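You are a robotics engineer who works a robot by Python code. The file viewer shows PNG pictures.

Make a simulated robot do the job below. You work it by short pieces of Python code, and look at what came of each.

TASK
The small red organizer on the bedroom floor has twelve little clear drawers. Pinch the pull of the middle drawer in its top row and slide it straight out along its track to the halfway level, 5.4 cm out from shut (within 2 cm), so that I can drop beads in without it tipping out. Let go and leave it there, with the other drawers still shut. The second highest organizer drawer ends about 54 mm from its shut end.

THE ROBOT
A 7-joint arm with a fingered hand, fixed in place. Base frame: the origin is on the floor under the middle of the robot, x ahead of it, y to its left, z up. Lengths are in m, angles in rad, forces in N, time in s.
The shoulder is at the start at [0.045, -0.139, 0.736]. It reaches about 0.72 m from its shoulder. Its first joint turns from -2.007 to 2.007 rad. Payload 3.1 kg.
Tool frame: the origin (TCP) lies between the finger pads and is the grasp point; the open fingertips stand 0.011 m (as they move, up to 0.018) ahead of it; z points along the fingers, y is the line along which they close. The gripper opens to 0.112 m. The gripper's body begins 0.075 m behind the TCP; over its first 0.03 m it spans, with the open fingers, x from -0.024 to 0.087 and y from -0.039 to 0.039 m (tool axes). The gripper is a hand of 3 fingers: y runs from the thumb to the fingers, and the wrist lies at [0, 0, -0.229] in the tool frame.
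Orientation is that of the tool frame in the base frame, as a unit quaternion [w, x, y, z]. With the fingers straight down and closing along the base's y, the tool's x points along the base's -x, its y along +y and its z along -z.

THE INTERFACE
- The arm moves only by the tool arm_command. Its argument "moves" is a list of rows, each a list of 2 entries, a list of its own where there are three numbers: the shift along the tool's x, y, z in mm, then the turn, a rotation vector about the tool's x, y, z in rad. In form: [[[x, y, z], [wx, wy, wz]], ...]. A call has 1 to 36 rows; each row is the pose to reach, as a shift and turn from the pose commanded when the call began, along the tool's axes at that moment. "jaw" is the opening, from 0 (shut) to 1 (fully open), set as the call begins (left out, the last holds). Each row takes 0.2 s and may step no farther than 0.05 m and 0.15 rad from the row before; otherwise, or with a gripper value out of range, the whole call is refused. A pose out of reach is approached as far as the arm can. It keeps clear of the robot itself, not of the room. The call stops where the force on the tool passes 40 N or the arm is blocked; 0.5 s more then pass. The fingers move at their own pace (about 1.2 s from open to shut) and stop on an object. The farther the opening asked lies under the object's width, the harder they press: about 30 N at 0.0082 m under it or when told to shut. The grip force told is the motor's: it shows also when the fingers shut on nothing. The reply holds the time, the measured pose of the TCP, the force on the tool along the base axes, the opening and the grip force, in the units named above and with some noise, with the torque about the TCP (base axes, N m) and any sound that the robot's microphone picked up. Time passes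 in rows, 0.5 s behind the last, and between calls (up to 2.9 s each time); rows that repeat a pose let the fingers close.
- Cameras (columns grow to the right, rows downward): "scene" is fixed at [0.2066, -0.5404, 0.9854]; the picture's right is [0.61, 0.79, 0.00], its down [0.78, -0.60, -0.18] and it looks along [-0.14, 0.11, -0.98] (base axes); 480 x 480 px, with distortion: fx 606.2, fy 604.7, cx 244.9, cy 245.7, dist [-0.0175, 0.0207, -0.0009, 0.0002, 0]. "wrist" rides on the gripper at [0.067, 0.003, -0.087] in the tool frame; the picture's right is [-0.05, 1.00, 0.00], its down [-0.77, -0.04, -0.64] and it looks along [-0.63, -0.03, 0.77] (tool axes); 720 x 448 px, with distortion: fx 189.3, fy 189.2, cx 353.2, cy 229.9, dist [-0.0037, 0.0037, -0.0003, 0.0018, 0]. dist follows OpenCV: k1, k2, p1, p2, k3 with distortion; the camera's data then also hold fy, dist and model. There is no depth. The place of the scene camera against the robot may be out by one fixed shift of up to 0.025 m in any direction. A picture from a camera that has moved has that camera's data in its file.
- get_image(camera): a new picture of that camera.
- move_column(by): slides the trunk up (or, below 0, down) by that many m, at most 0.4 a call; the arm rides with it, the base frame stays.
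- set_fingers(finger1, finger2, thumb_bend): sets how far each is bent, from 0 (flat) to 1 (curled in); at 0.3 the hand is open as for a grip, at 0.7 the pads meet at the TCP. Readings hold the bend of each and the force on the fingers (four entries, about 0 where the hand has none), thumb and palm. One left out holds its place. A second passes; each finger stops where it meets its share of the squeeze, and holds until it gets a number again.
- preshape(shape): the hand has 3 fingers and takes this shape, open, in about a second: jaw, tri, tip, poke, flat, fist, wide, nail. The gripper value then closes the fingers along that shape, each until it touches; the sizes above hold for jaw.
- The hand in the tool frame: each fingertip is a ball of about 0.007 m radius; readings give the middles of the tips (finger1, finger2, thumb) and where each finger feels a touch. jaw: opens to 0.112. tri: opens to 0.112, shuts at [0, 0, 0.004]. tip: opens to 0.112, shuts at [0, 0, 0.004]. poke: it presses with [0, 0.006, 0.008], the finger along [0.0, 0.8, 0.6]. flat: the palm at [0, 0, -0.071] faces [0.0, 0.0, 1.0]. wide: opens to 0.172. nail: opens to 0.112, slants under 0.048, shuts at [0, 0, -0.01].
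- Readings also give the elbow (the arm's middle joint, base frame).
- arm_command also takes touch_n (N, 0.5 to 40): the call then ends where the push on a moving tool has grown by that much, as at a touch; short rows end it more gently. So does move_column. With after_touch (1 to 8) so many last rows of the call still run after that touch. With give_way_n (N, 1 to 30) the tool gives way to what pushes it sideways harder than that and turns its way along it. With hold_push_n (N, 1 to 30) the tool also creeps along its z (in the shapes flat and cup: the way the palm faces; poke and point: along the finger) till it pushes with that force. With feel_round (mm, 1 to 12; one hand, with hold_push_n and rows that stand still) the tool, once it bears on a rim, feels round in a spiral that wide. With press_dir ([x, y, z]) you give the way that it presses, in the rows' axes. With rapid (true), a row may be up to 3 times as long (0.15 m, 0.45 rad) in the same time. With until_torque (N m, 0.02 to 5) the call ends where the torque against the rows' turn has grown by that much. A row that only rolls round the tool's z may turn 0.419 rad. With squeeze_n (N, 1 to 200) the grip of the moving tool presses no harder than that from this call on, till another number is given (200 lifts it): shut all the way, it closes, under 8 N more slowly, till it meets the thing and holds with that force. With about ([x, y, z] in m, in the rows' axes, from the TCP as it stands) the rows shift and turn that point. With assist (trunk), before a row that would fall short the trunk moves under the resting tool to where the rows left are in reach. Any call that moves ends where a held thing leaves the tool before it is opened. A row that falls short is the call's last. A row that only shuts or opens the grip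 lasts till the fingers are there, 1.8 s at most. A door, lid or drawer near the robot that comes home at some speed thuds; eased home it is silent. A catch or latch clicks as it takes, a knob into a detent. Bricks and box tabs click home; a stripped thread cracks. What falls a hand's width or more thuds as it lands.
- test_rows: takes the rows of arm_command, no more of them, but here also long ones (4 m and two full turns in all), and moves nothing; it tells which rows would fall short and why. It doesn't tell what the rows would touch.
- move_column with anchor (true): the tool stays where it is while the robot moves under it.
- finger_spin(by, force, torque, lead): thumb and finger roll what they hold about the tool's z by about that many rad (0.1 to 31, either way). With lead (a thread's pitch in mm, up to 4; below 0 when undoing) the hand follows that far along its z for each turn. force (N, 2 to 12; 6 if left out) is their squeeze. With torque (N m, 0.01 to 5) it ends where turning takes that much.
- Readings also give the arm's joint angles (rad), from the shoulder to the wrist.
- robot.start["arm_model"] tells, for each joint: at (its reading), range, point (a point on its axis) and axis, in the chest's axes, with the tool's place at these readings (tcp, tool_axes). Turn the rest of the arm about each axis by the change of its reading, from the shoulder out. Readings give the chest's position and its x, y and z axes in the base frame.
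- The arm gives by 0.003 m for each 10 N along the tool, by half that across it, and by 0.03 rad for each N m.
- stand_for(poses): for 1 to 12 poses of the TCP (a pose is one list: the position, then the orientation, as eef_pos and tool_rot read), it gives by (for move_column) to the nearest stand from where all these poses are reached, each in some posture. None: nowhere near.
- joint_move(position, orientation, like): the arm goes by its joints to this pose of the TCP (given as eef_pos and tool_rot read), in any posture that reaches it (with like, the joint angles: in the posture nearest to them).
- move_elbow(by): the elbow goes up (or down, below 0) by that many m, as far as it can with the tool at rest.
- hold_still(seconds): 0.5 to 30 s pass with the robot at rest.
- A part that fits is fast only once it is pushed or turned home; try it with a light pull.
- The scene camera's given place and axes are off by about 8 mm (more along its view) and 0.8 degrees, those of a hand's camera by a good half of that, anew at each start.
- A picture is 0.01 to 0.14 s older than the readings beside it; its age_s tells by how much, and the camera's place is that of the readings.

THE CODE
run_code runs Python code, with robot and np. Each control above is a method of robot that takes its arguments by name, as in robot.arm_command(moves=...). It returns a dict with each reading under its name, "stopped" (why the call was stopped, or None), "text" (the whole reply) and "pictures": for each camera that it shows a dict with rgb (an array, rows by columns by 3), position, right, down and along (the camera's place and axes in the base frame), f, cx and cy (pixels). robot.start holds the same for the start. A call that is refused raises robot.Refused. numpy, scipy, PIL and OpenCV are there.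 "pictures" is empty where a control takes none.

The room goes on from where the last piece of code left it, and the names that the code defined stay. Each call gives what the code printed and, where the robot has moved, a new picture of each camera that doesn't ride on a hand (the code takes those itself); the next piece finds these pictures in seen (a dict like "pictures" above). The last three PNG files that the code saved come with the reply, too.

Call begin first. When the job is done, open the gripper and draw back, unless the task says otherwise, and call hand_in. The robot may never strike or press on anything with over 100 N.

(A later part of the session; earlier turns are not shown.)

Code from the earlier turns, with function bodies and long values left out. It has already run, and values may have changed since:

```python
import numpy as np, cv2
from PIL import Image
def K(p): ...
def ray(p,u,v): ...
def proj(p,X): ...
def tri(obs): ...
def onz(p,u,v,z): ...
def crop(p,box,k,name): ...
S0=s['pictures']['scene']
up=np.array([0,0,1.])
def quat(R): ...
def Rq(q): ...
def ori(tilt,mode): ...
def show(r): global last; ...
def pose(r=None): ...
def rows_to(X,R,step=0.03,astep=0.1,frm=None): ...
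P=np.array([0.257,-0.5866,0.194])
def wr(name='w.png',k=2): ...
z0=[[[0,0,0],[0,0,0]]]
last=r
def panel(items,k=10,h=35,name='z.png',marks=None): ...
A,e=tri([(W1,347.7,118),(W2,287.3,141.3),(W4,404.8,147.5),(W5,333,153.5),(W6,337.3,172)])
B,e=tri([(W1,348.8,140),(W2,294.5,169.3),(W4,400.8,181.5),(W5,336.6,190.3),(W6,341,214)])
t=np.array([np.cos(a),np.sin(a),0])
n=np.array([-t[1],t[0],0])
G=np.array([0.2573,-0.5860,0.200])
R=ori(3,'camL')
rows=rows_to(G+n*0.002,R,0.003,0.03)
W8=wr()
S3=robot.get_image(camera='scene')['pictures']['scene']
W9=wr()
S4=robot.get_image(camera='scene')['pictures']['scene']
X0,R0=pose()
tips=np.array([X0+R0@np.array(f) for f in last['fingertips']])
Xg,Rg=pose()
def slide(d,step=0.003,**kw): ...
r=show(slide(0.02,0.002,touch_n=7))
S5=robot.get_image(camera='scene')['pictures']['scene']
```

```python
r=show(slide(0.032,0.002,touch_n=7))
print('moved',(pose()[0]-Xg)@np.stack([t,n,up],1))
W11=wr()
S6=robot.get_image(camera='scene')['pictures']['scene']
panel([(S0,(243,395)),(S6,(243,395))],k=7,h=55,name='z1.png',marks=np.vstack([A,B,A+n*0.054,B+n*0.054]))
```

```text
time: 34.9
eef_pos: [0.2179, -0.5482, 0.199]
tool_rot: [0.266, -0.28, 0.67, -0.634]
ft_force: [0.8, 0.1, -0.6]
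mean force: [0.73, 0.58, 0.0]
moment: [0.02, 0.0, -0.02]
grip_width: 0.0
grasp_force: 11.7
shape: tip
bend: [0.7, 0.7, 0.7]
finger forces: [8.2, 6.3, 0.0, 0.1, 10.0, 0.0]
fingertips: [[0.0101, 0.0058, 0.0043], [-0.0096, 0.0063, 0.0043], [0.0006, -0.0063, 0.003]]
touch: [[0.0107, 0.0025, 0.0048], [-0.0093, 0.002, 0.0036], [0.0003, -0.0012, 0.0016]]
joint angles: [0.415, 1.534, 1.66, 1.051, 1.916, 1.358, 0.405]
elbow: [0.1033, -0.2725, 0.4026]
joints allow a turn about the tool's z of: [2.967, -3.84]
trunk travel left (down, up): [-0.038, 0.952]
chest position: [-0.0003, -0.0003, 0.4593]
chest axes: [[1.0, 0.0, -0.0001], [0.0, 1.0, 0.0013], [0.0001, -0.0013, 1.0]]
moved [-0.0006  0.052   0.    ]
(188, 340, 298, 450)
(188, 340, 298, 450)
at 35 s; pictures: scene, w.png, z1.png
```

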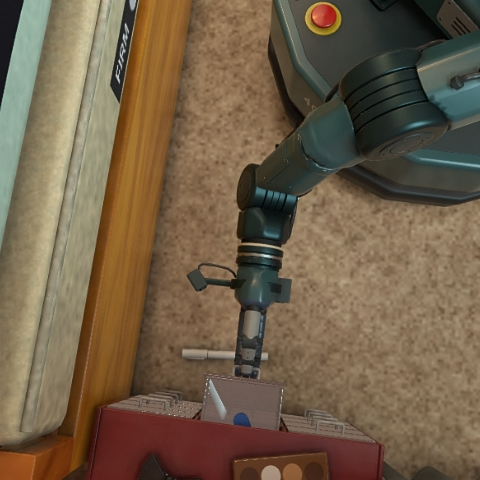

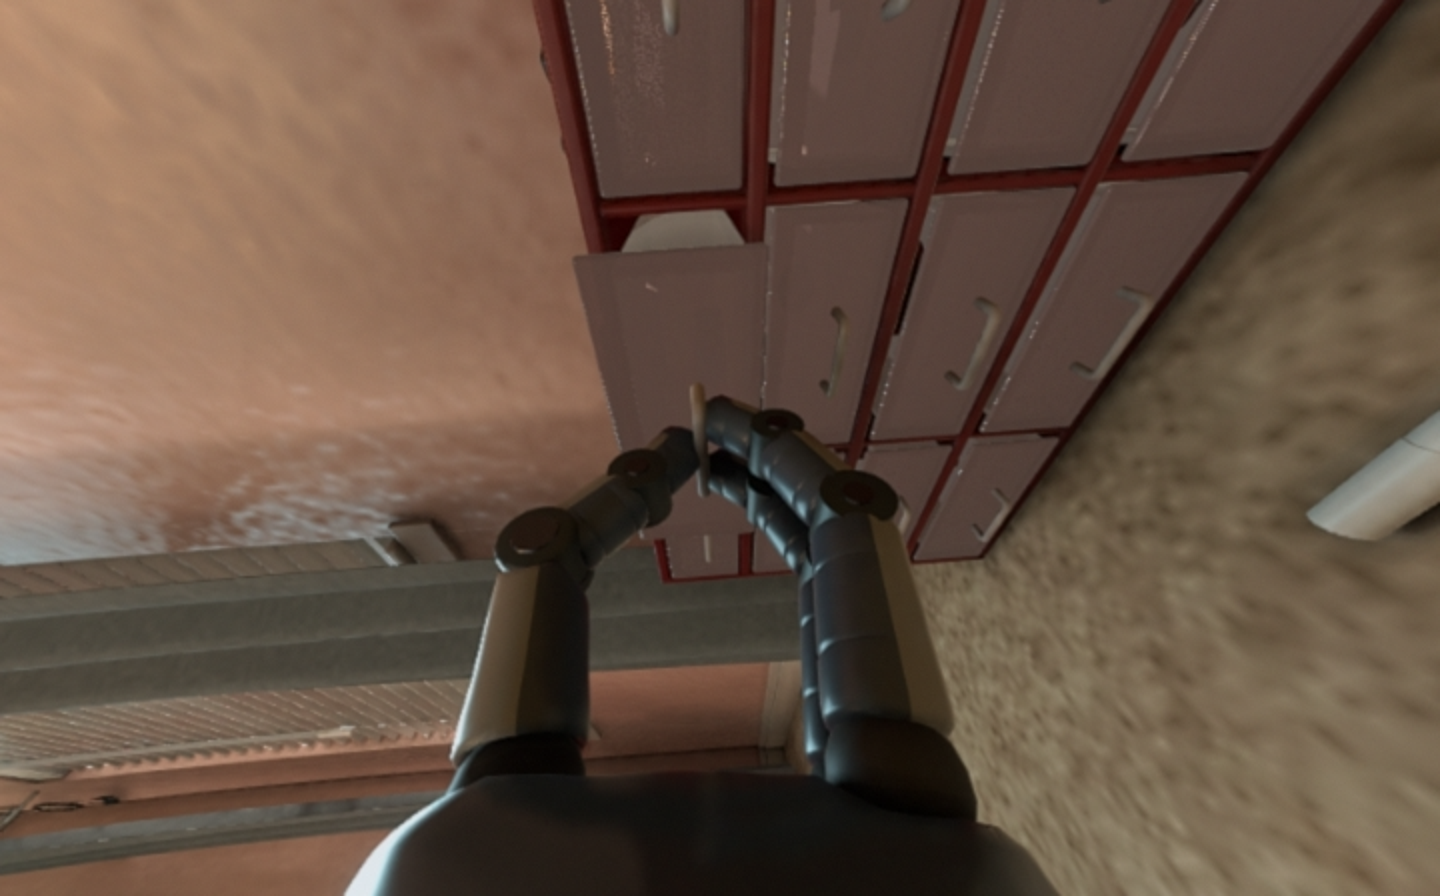

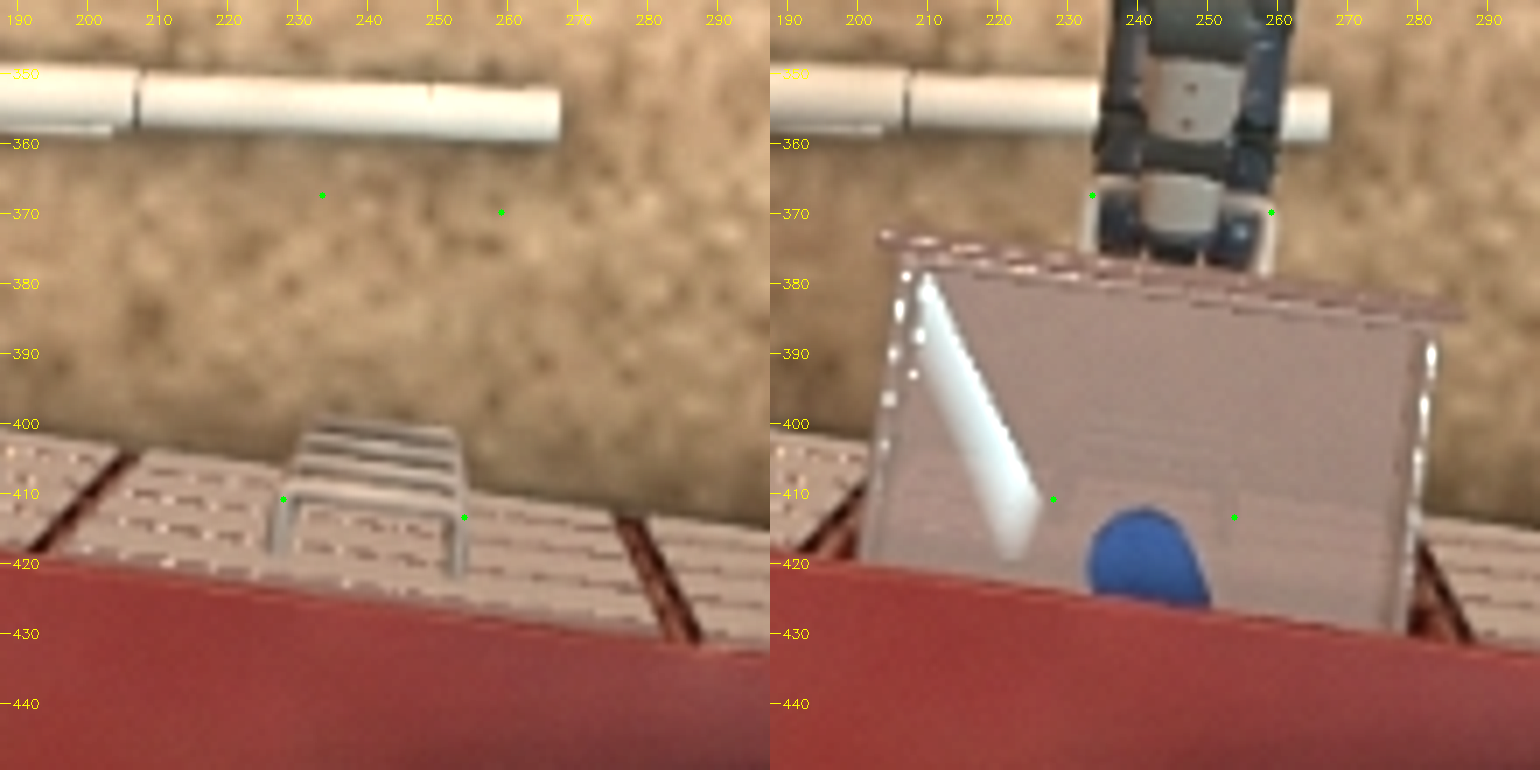

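```python
r=robot.arm_command(moves=z0*6,jaw=0.2);last=r;print(r['stopped'],r['grip_width'],r['finger forces'],r['fingertips'])
if r['grip_width']>0.015 and max(r['finger forces'])<1:
    r=show(slide(0.035,0.004,touch_n=3))
W12=wr()
S7=robot.get_image(camera='scene')['pictures']['scene']
panel([(S0,(243,395)),(S7,(243,395))],k=7,h=55,name='z1.png',marks=np.vstack([A,B,A+n*0.054,B+n*0.054]))
```

```text
None 0.0224 [0.0, 0.1, 0.1, 0.0, 0.1, 0.0] [[0.0098, 0.0181, 0.004], [-0.01, 0.0179, 0.0037], [-0.0006, -0.0187, 0.003]]
time: 39.5
eef_pos: [0.1943, -0.5238, 0.1998]
tool_rot: [0.265, -0.28, 0.67, -0.634]
ft_force: [0.4, -0.7, 0.2]
mean force: [0.25, 0.41, 0.3]
moment: [0.03, 0.03, 0.0]
grip_width: 0.0223
grasp_force: 0.1
shape: tip
bend: [0.62, 0.62, 0.62]
finger forces: [0.1, 0.1, 0.0, 0.1, 0.0, 0.0]
fingertips: [[0.0098, 0.0181, 0.004], [-0.01, 0.0179, 0.0037], [0.0001, -0.0188, 0.0033]]
joint angles: [0.393, 1.649, 1.63, 1.133, 1.838, 1.408, 0.365]
elbow: [0.0816, -0.2608, 0.4117]
joints allow a turn about the tool's z of: [2.967, -3.84]
trunk travel left (down, up): [-0.038, 0.952]
chest position: [-0.0004, -0.0001, 0.4593]
chest axes: [[1.0, 0.0, 0.0001], [0.0, 1.0, 0.001], [-0.0001, -0.001, 1.0]]
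(188, 340, 298, 450)
(188, 340, 298, 450)
at 40 s; pictures: scene, w.png, z1.png
```

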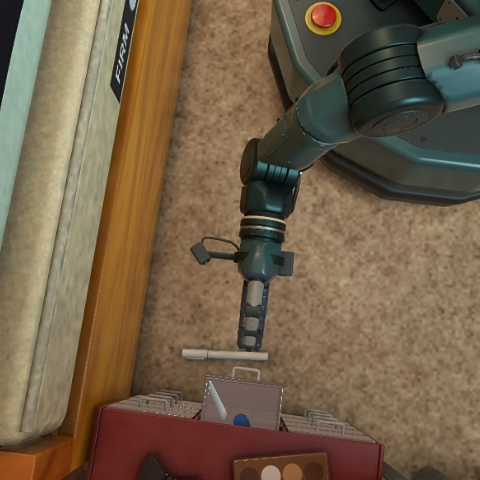

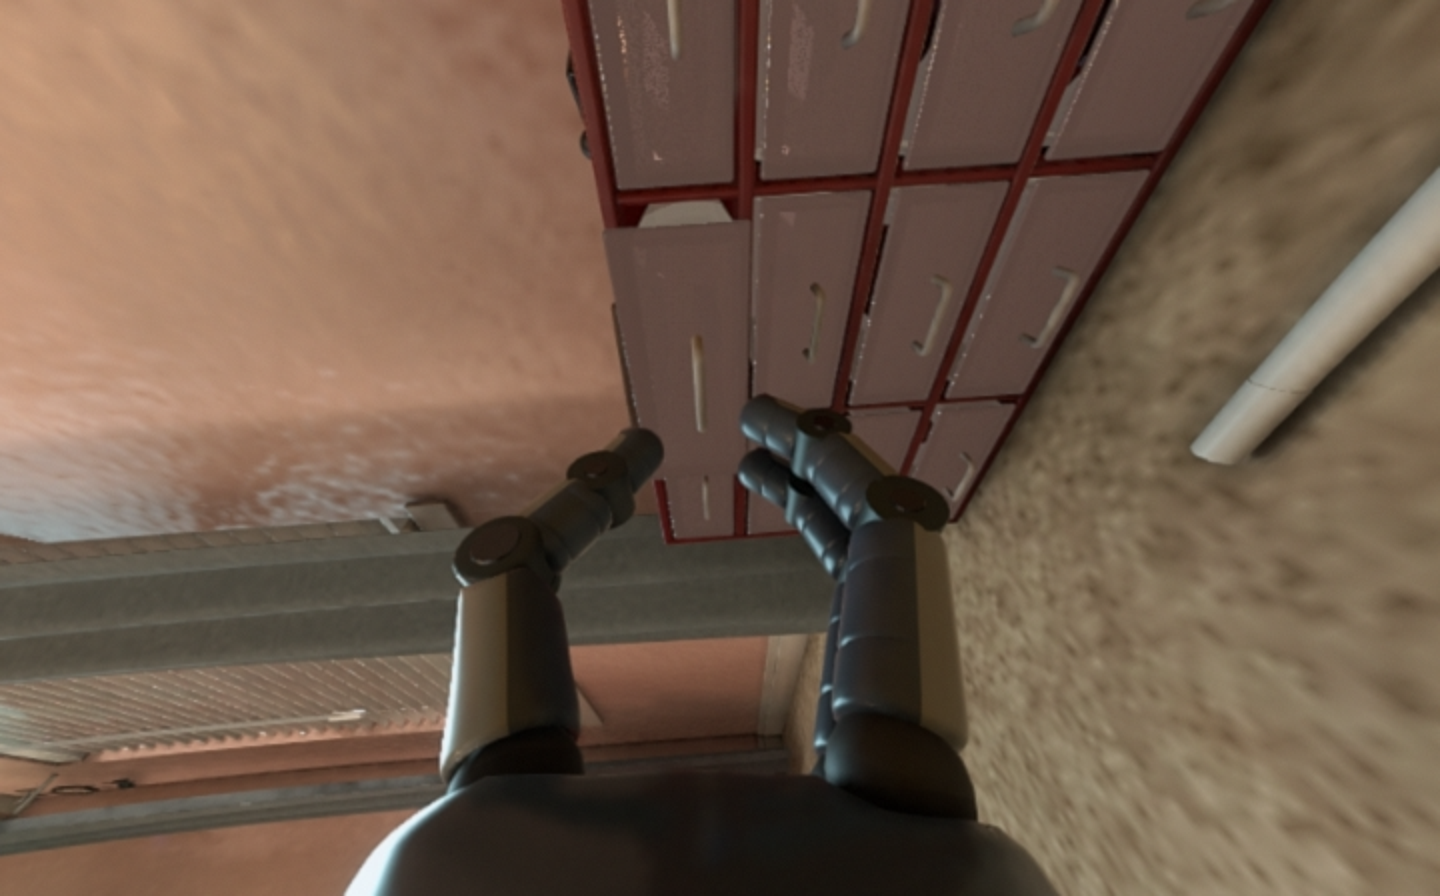

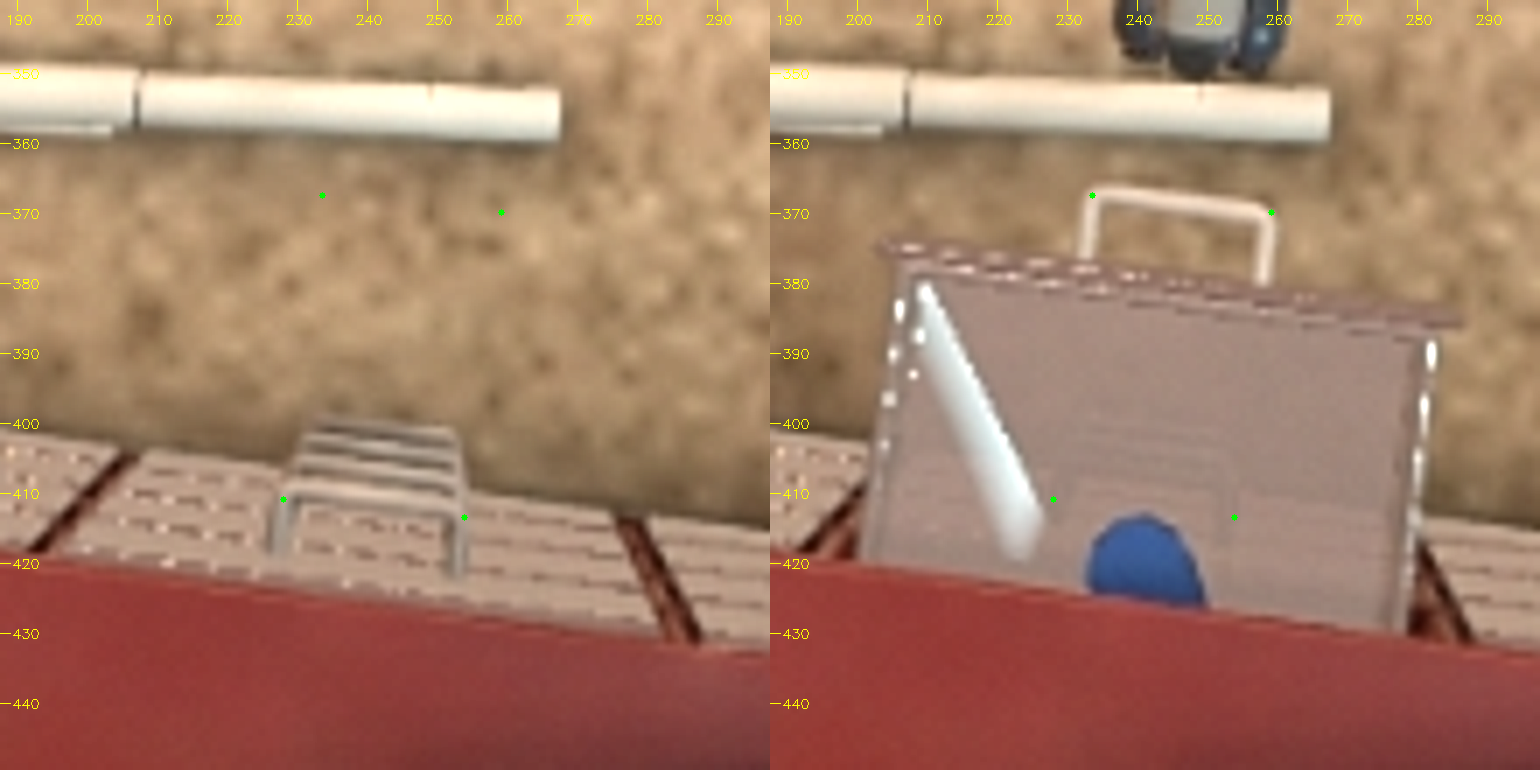

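```python
r=robot.move_column(by=0.20);last=r;print(r['stopped'],r['eef_pos'])
rows=rows_to(P+n*0.15+up*0.21,ori(55,'camL'),0.02,0.07)
tx=robot.test_rows(moves=rows)['text'];print(tx)
if tx.startswith('every row'):
    r=show(robot.arm_command(moves=rows,jaw=1.0))
robot.hold_still(seconds=2)
W13=wr()
S8=robot.get_image(camera='scene')['pictures']['scene']
print('out by',(onz(S8,246.3,368.2,0.2)-onz(S0,240.9,410.4,0.2))@np.stack([t,n],1))
im=np.vstack([S0['rgb'][340:480,80:400],S8['rgb'][340:480,80:400]])
Image.fromarray(im).resize((1280,1120),Image.BICUBIC).save('s.png')
panel([(S7,(243,395)),(S8,(243,395))],k=7,h=55,name='z1.png')
```

```text
None [0.194, -0.5227, 0.3995]
every row is in reach
fingertips at the last pose, as now bent (base frame): [[0.135, -0.481, 0.391], [0.149, -0.466, 0.391], [0.163, -0.495, 0.413]]
time: 45.7
eef_pos: [0.1503, -0.4834, 0.4058]
tool_rot: [0.118, -0.368, 0.879, -0.279]
ft_force: [0.1, 0.2, -0.1]
moment: [-0.02, -0.02, 0.0]
grip_width: 0.112
grasp_force: 0.0
shape: tip
bend: [0.3, 0.3, 0.3]
finger forces: [0.0, 0.0, 0.0, 0.0, 0.0, 0.0]
fingertips: [[0.0104, 0.0633, 0.0048], [-0.0108, 0.0623, 0.0057], [-0.0001, -0.0641, 0.0034]]
joint angles: [0.398, 1.55, 0.974, 1.609, 1.14, 0.625, 0.993]
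elbow: [0.109, -0.2508, 0.7652]
joints allow a turn about the tool's z of: [2.618, -4.712]
trunk travel left (down, up): [-0.238, 0.752]
chest position: [0.0006, -0.0014, 0.6626]
chest axes: [[1.0, 0.0, 0.0], [0.0, 1.0, 0.001], [0.0, -0.001, 1.0]]
out by [0.0002 0.0527]
(188, 340, 298, 450)
(188, 340, 298, 450)
at 48 s; pictures: scene, w.png, s.png, z1.png
```

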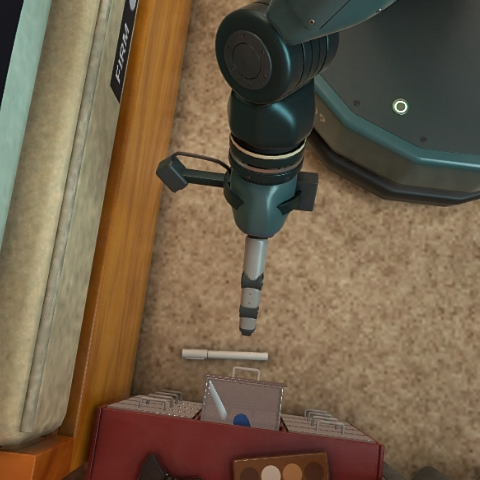

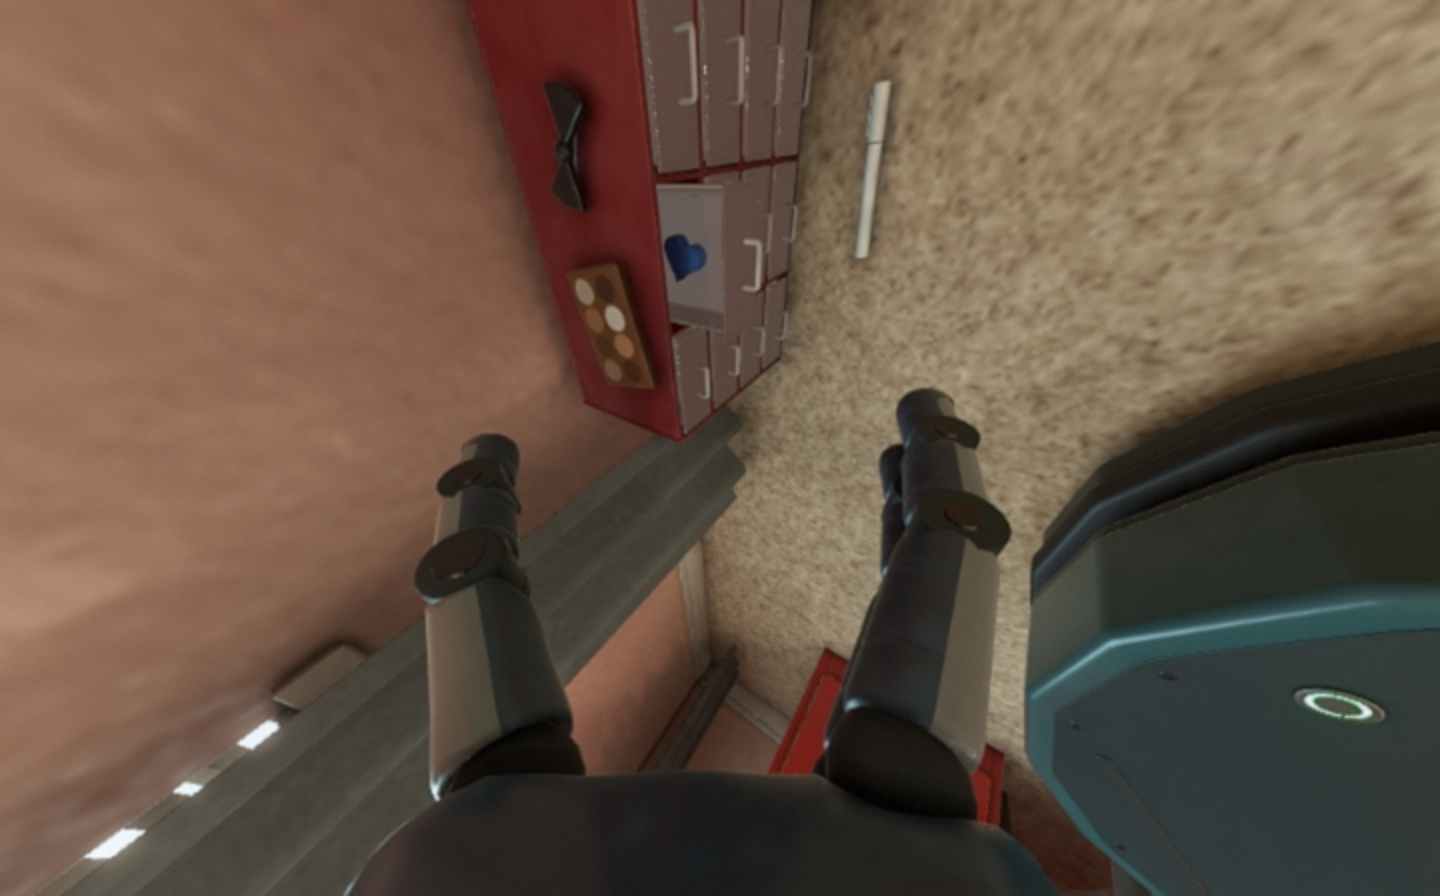

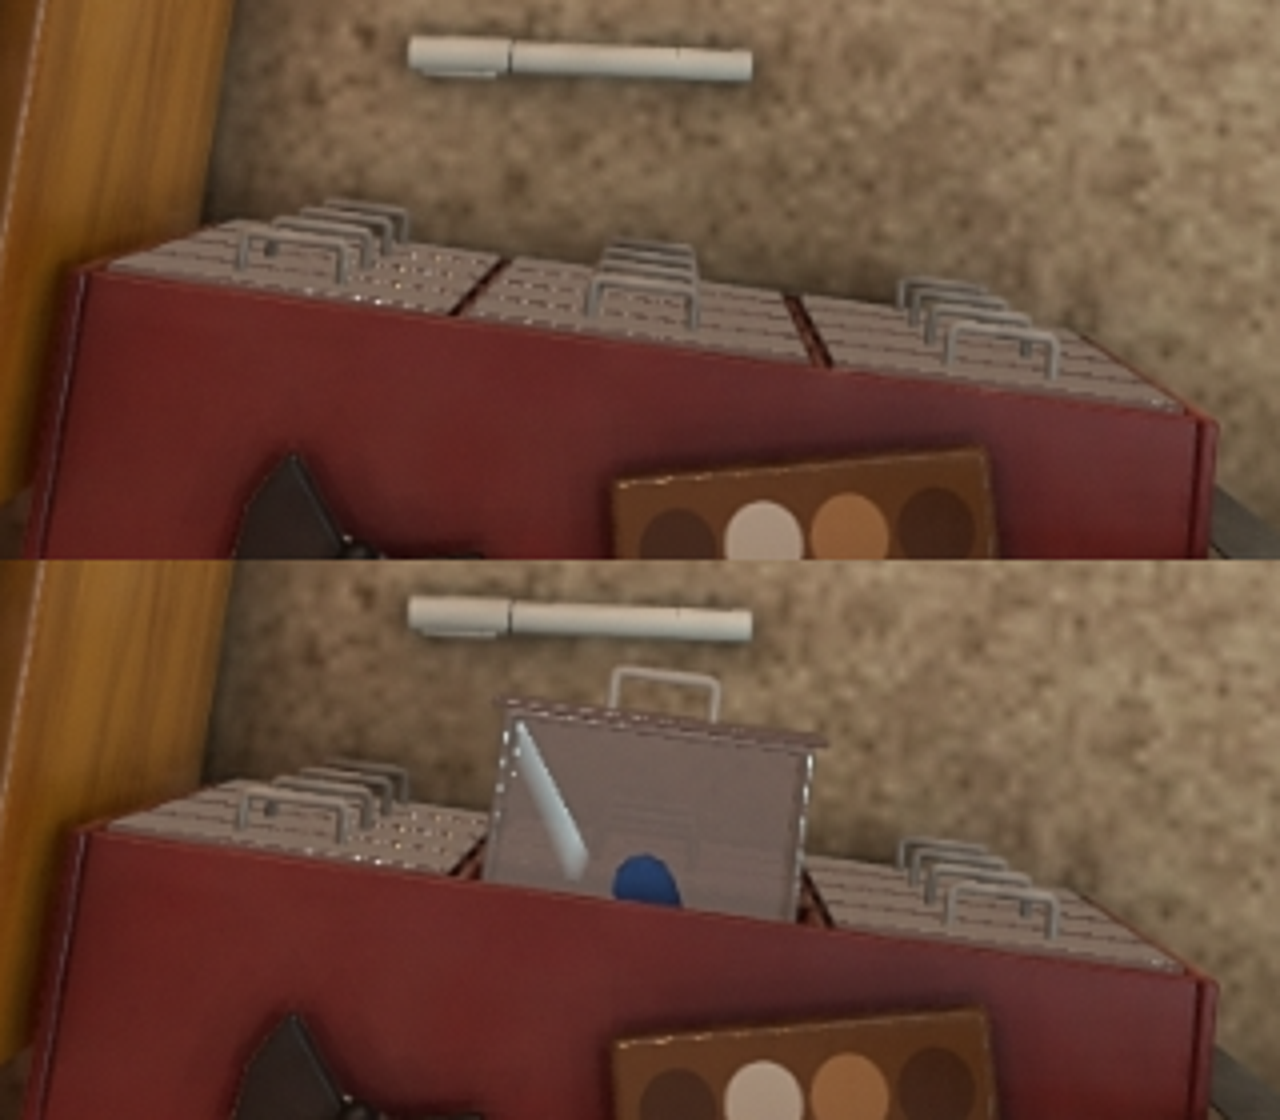

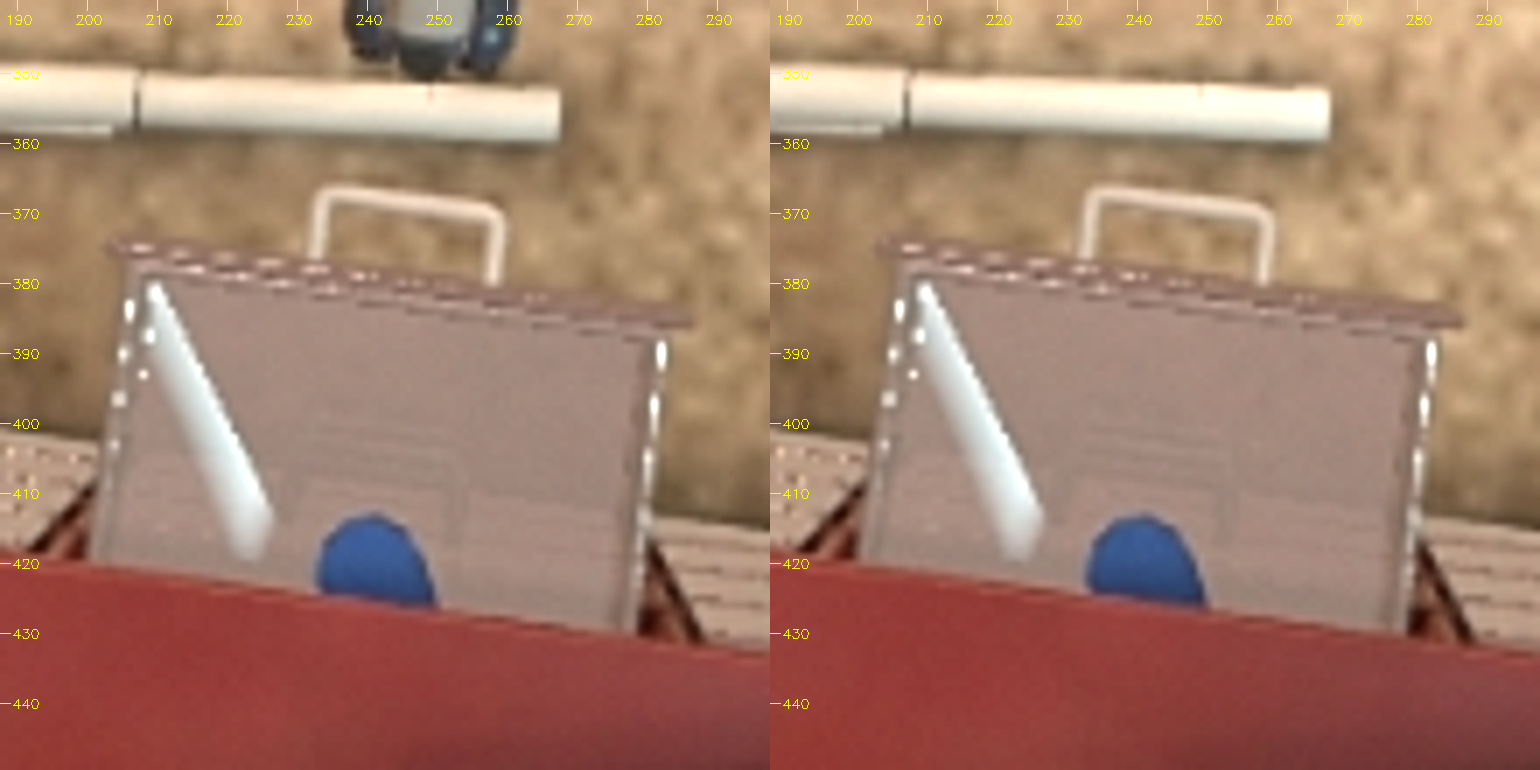

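Request:
hand_in()

```text
Handed in.
```

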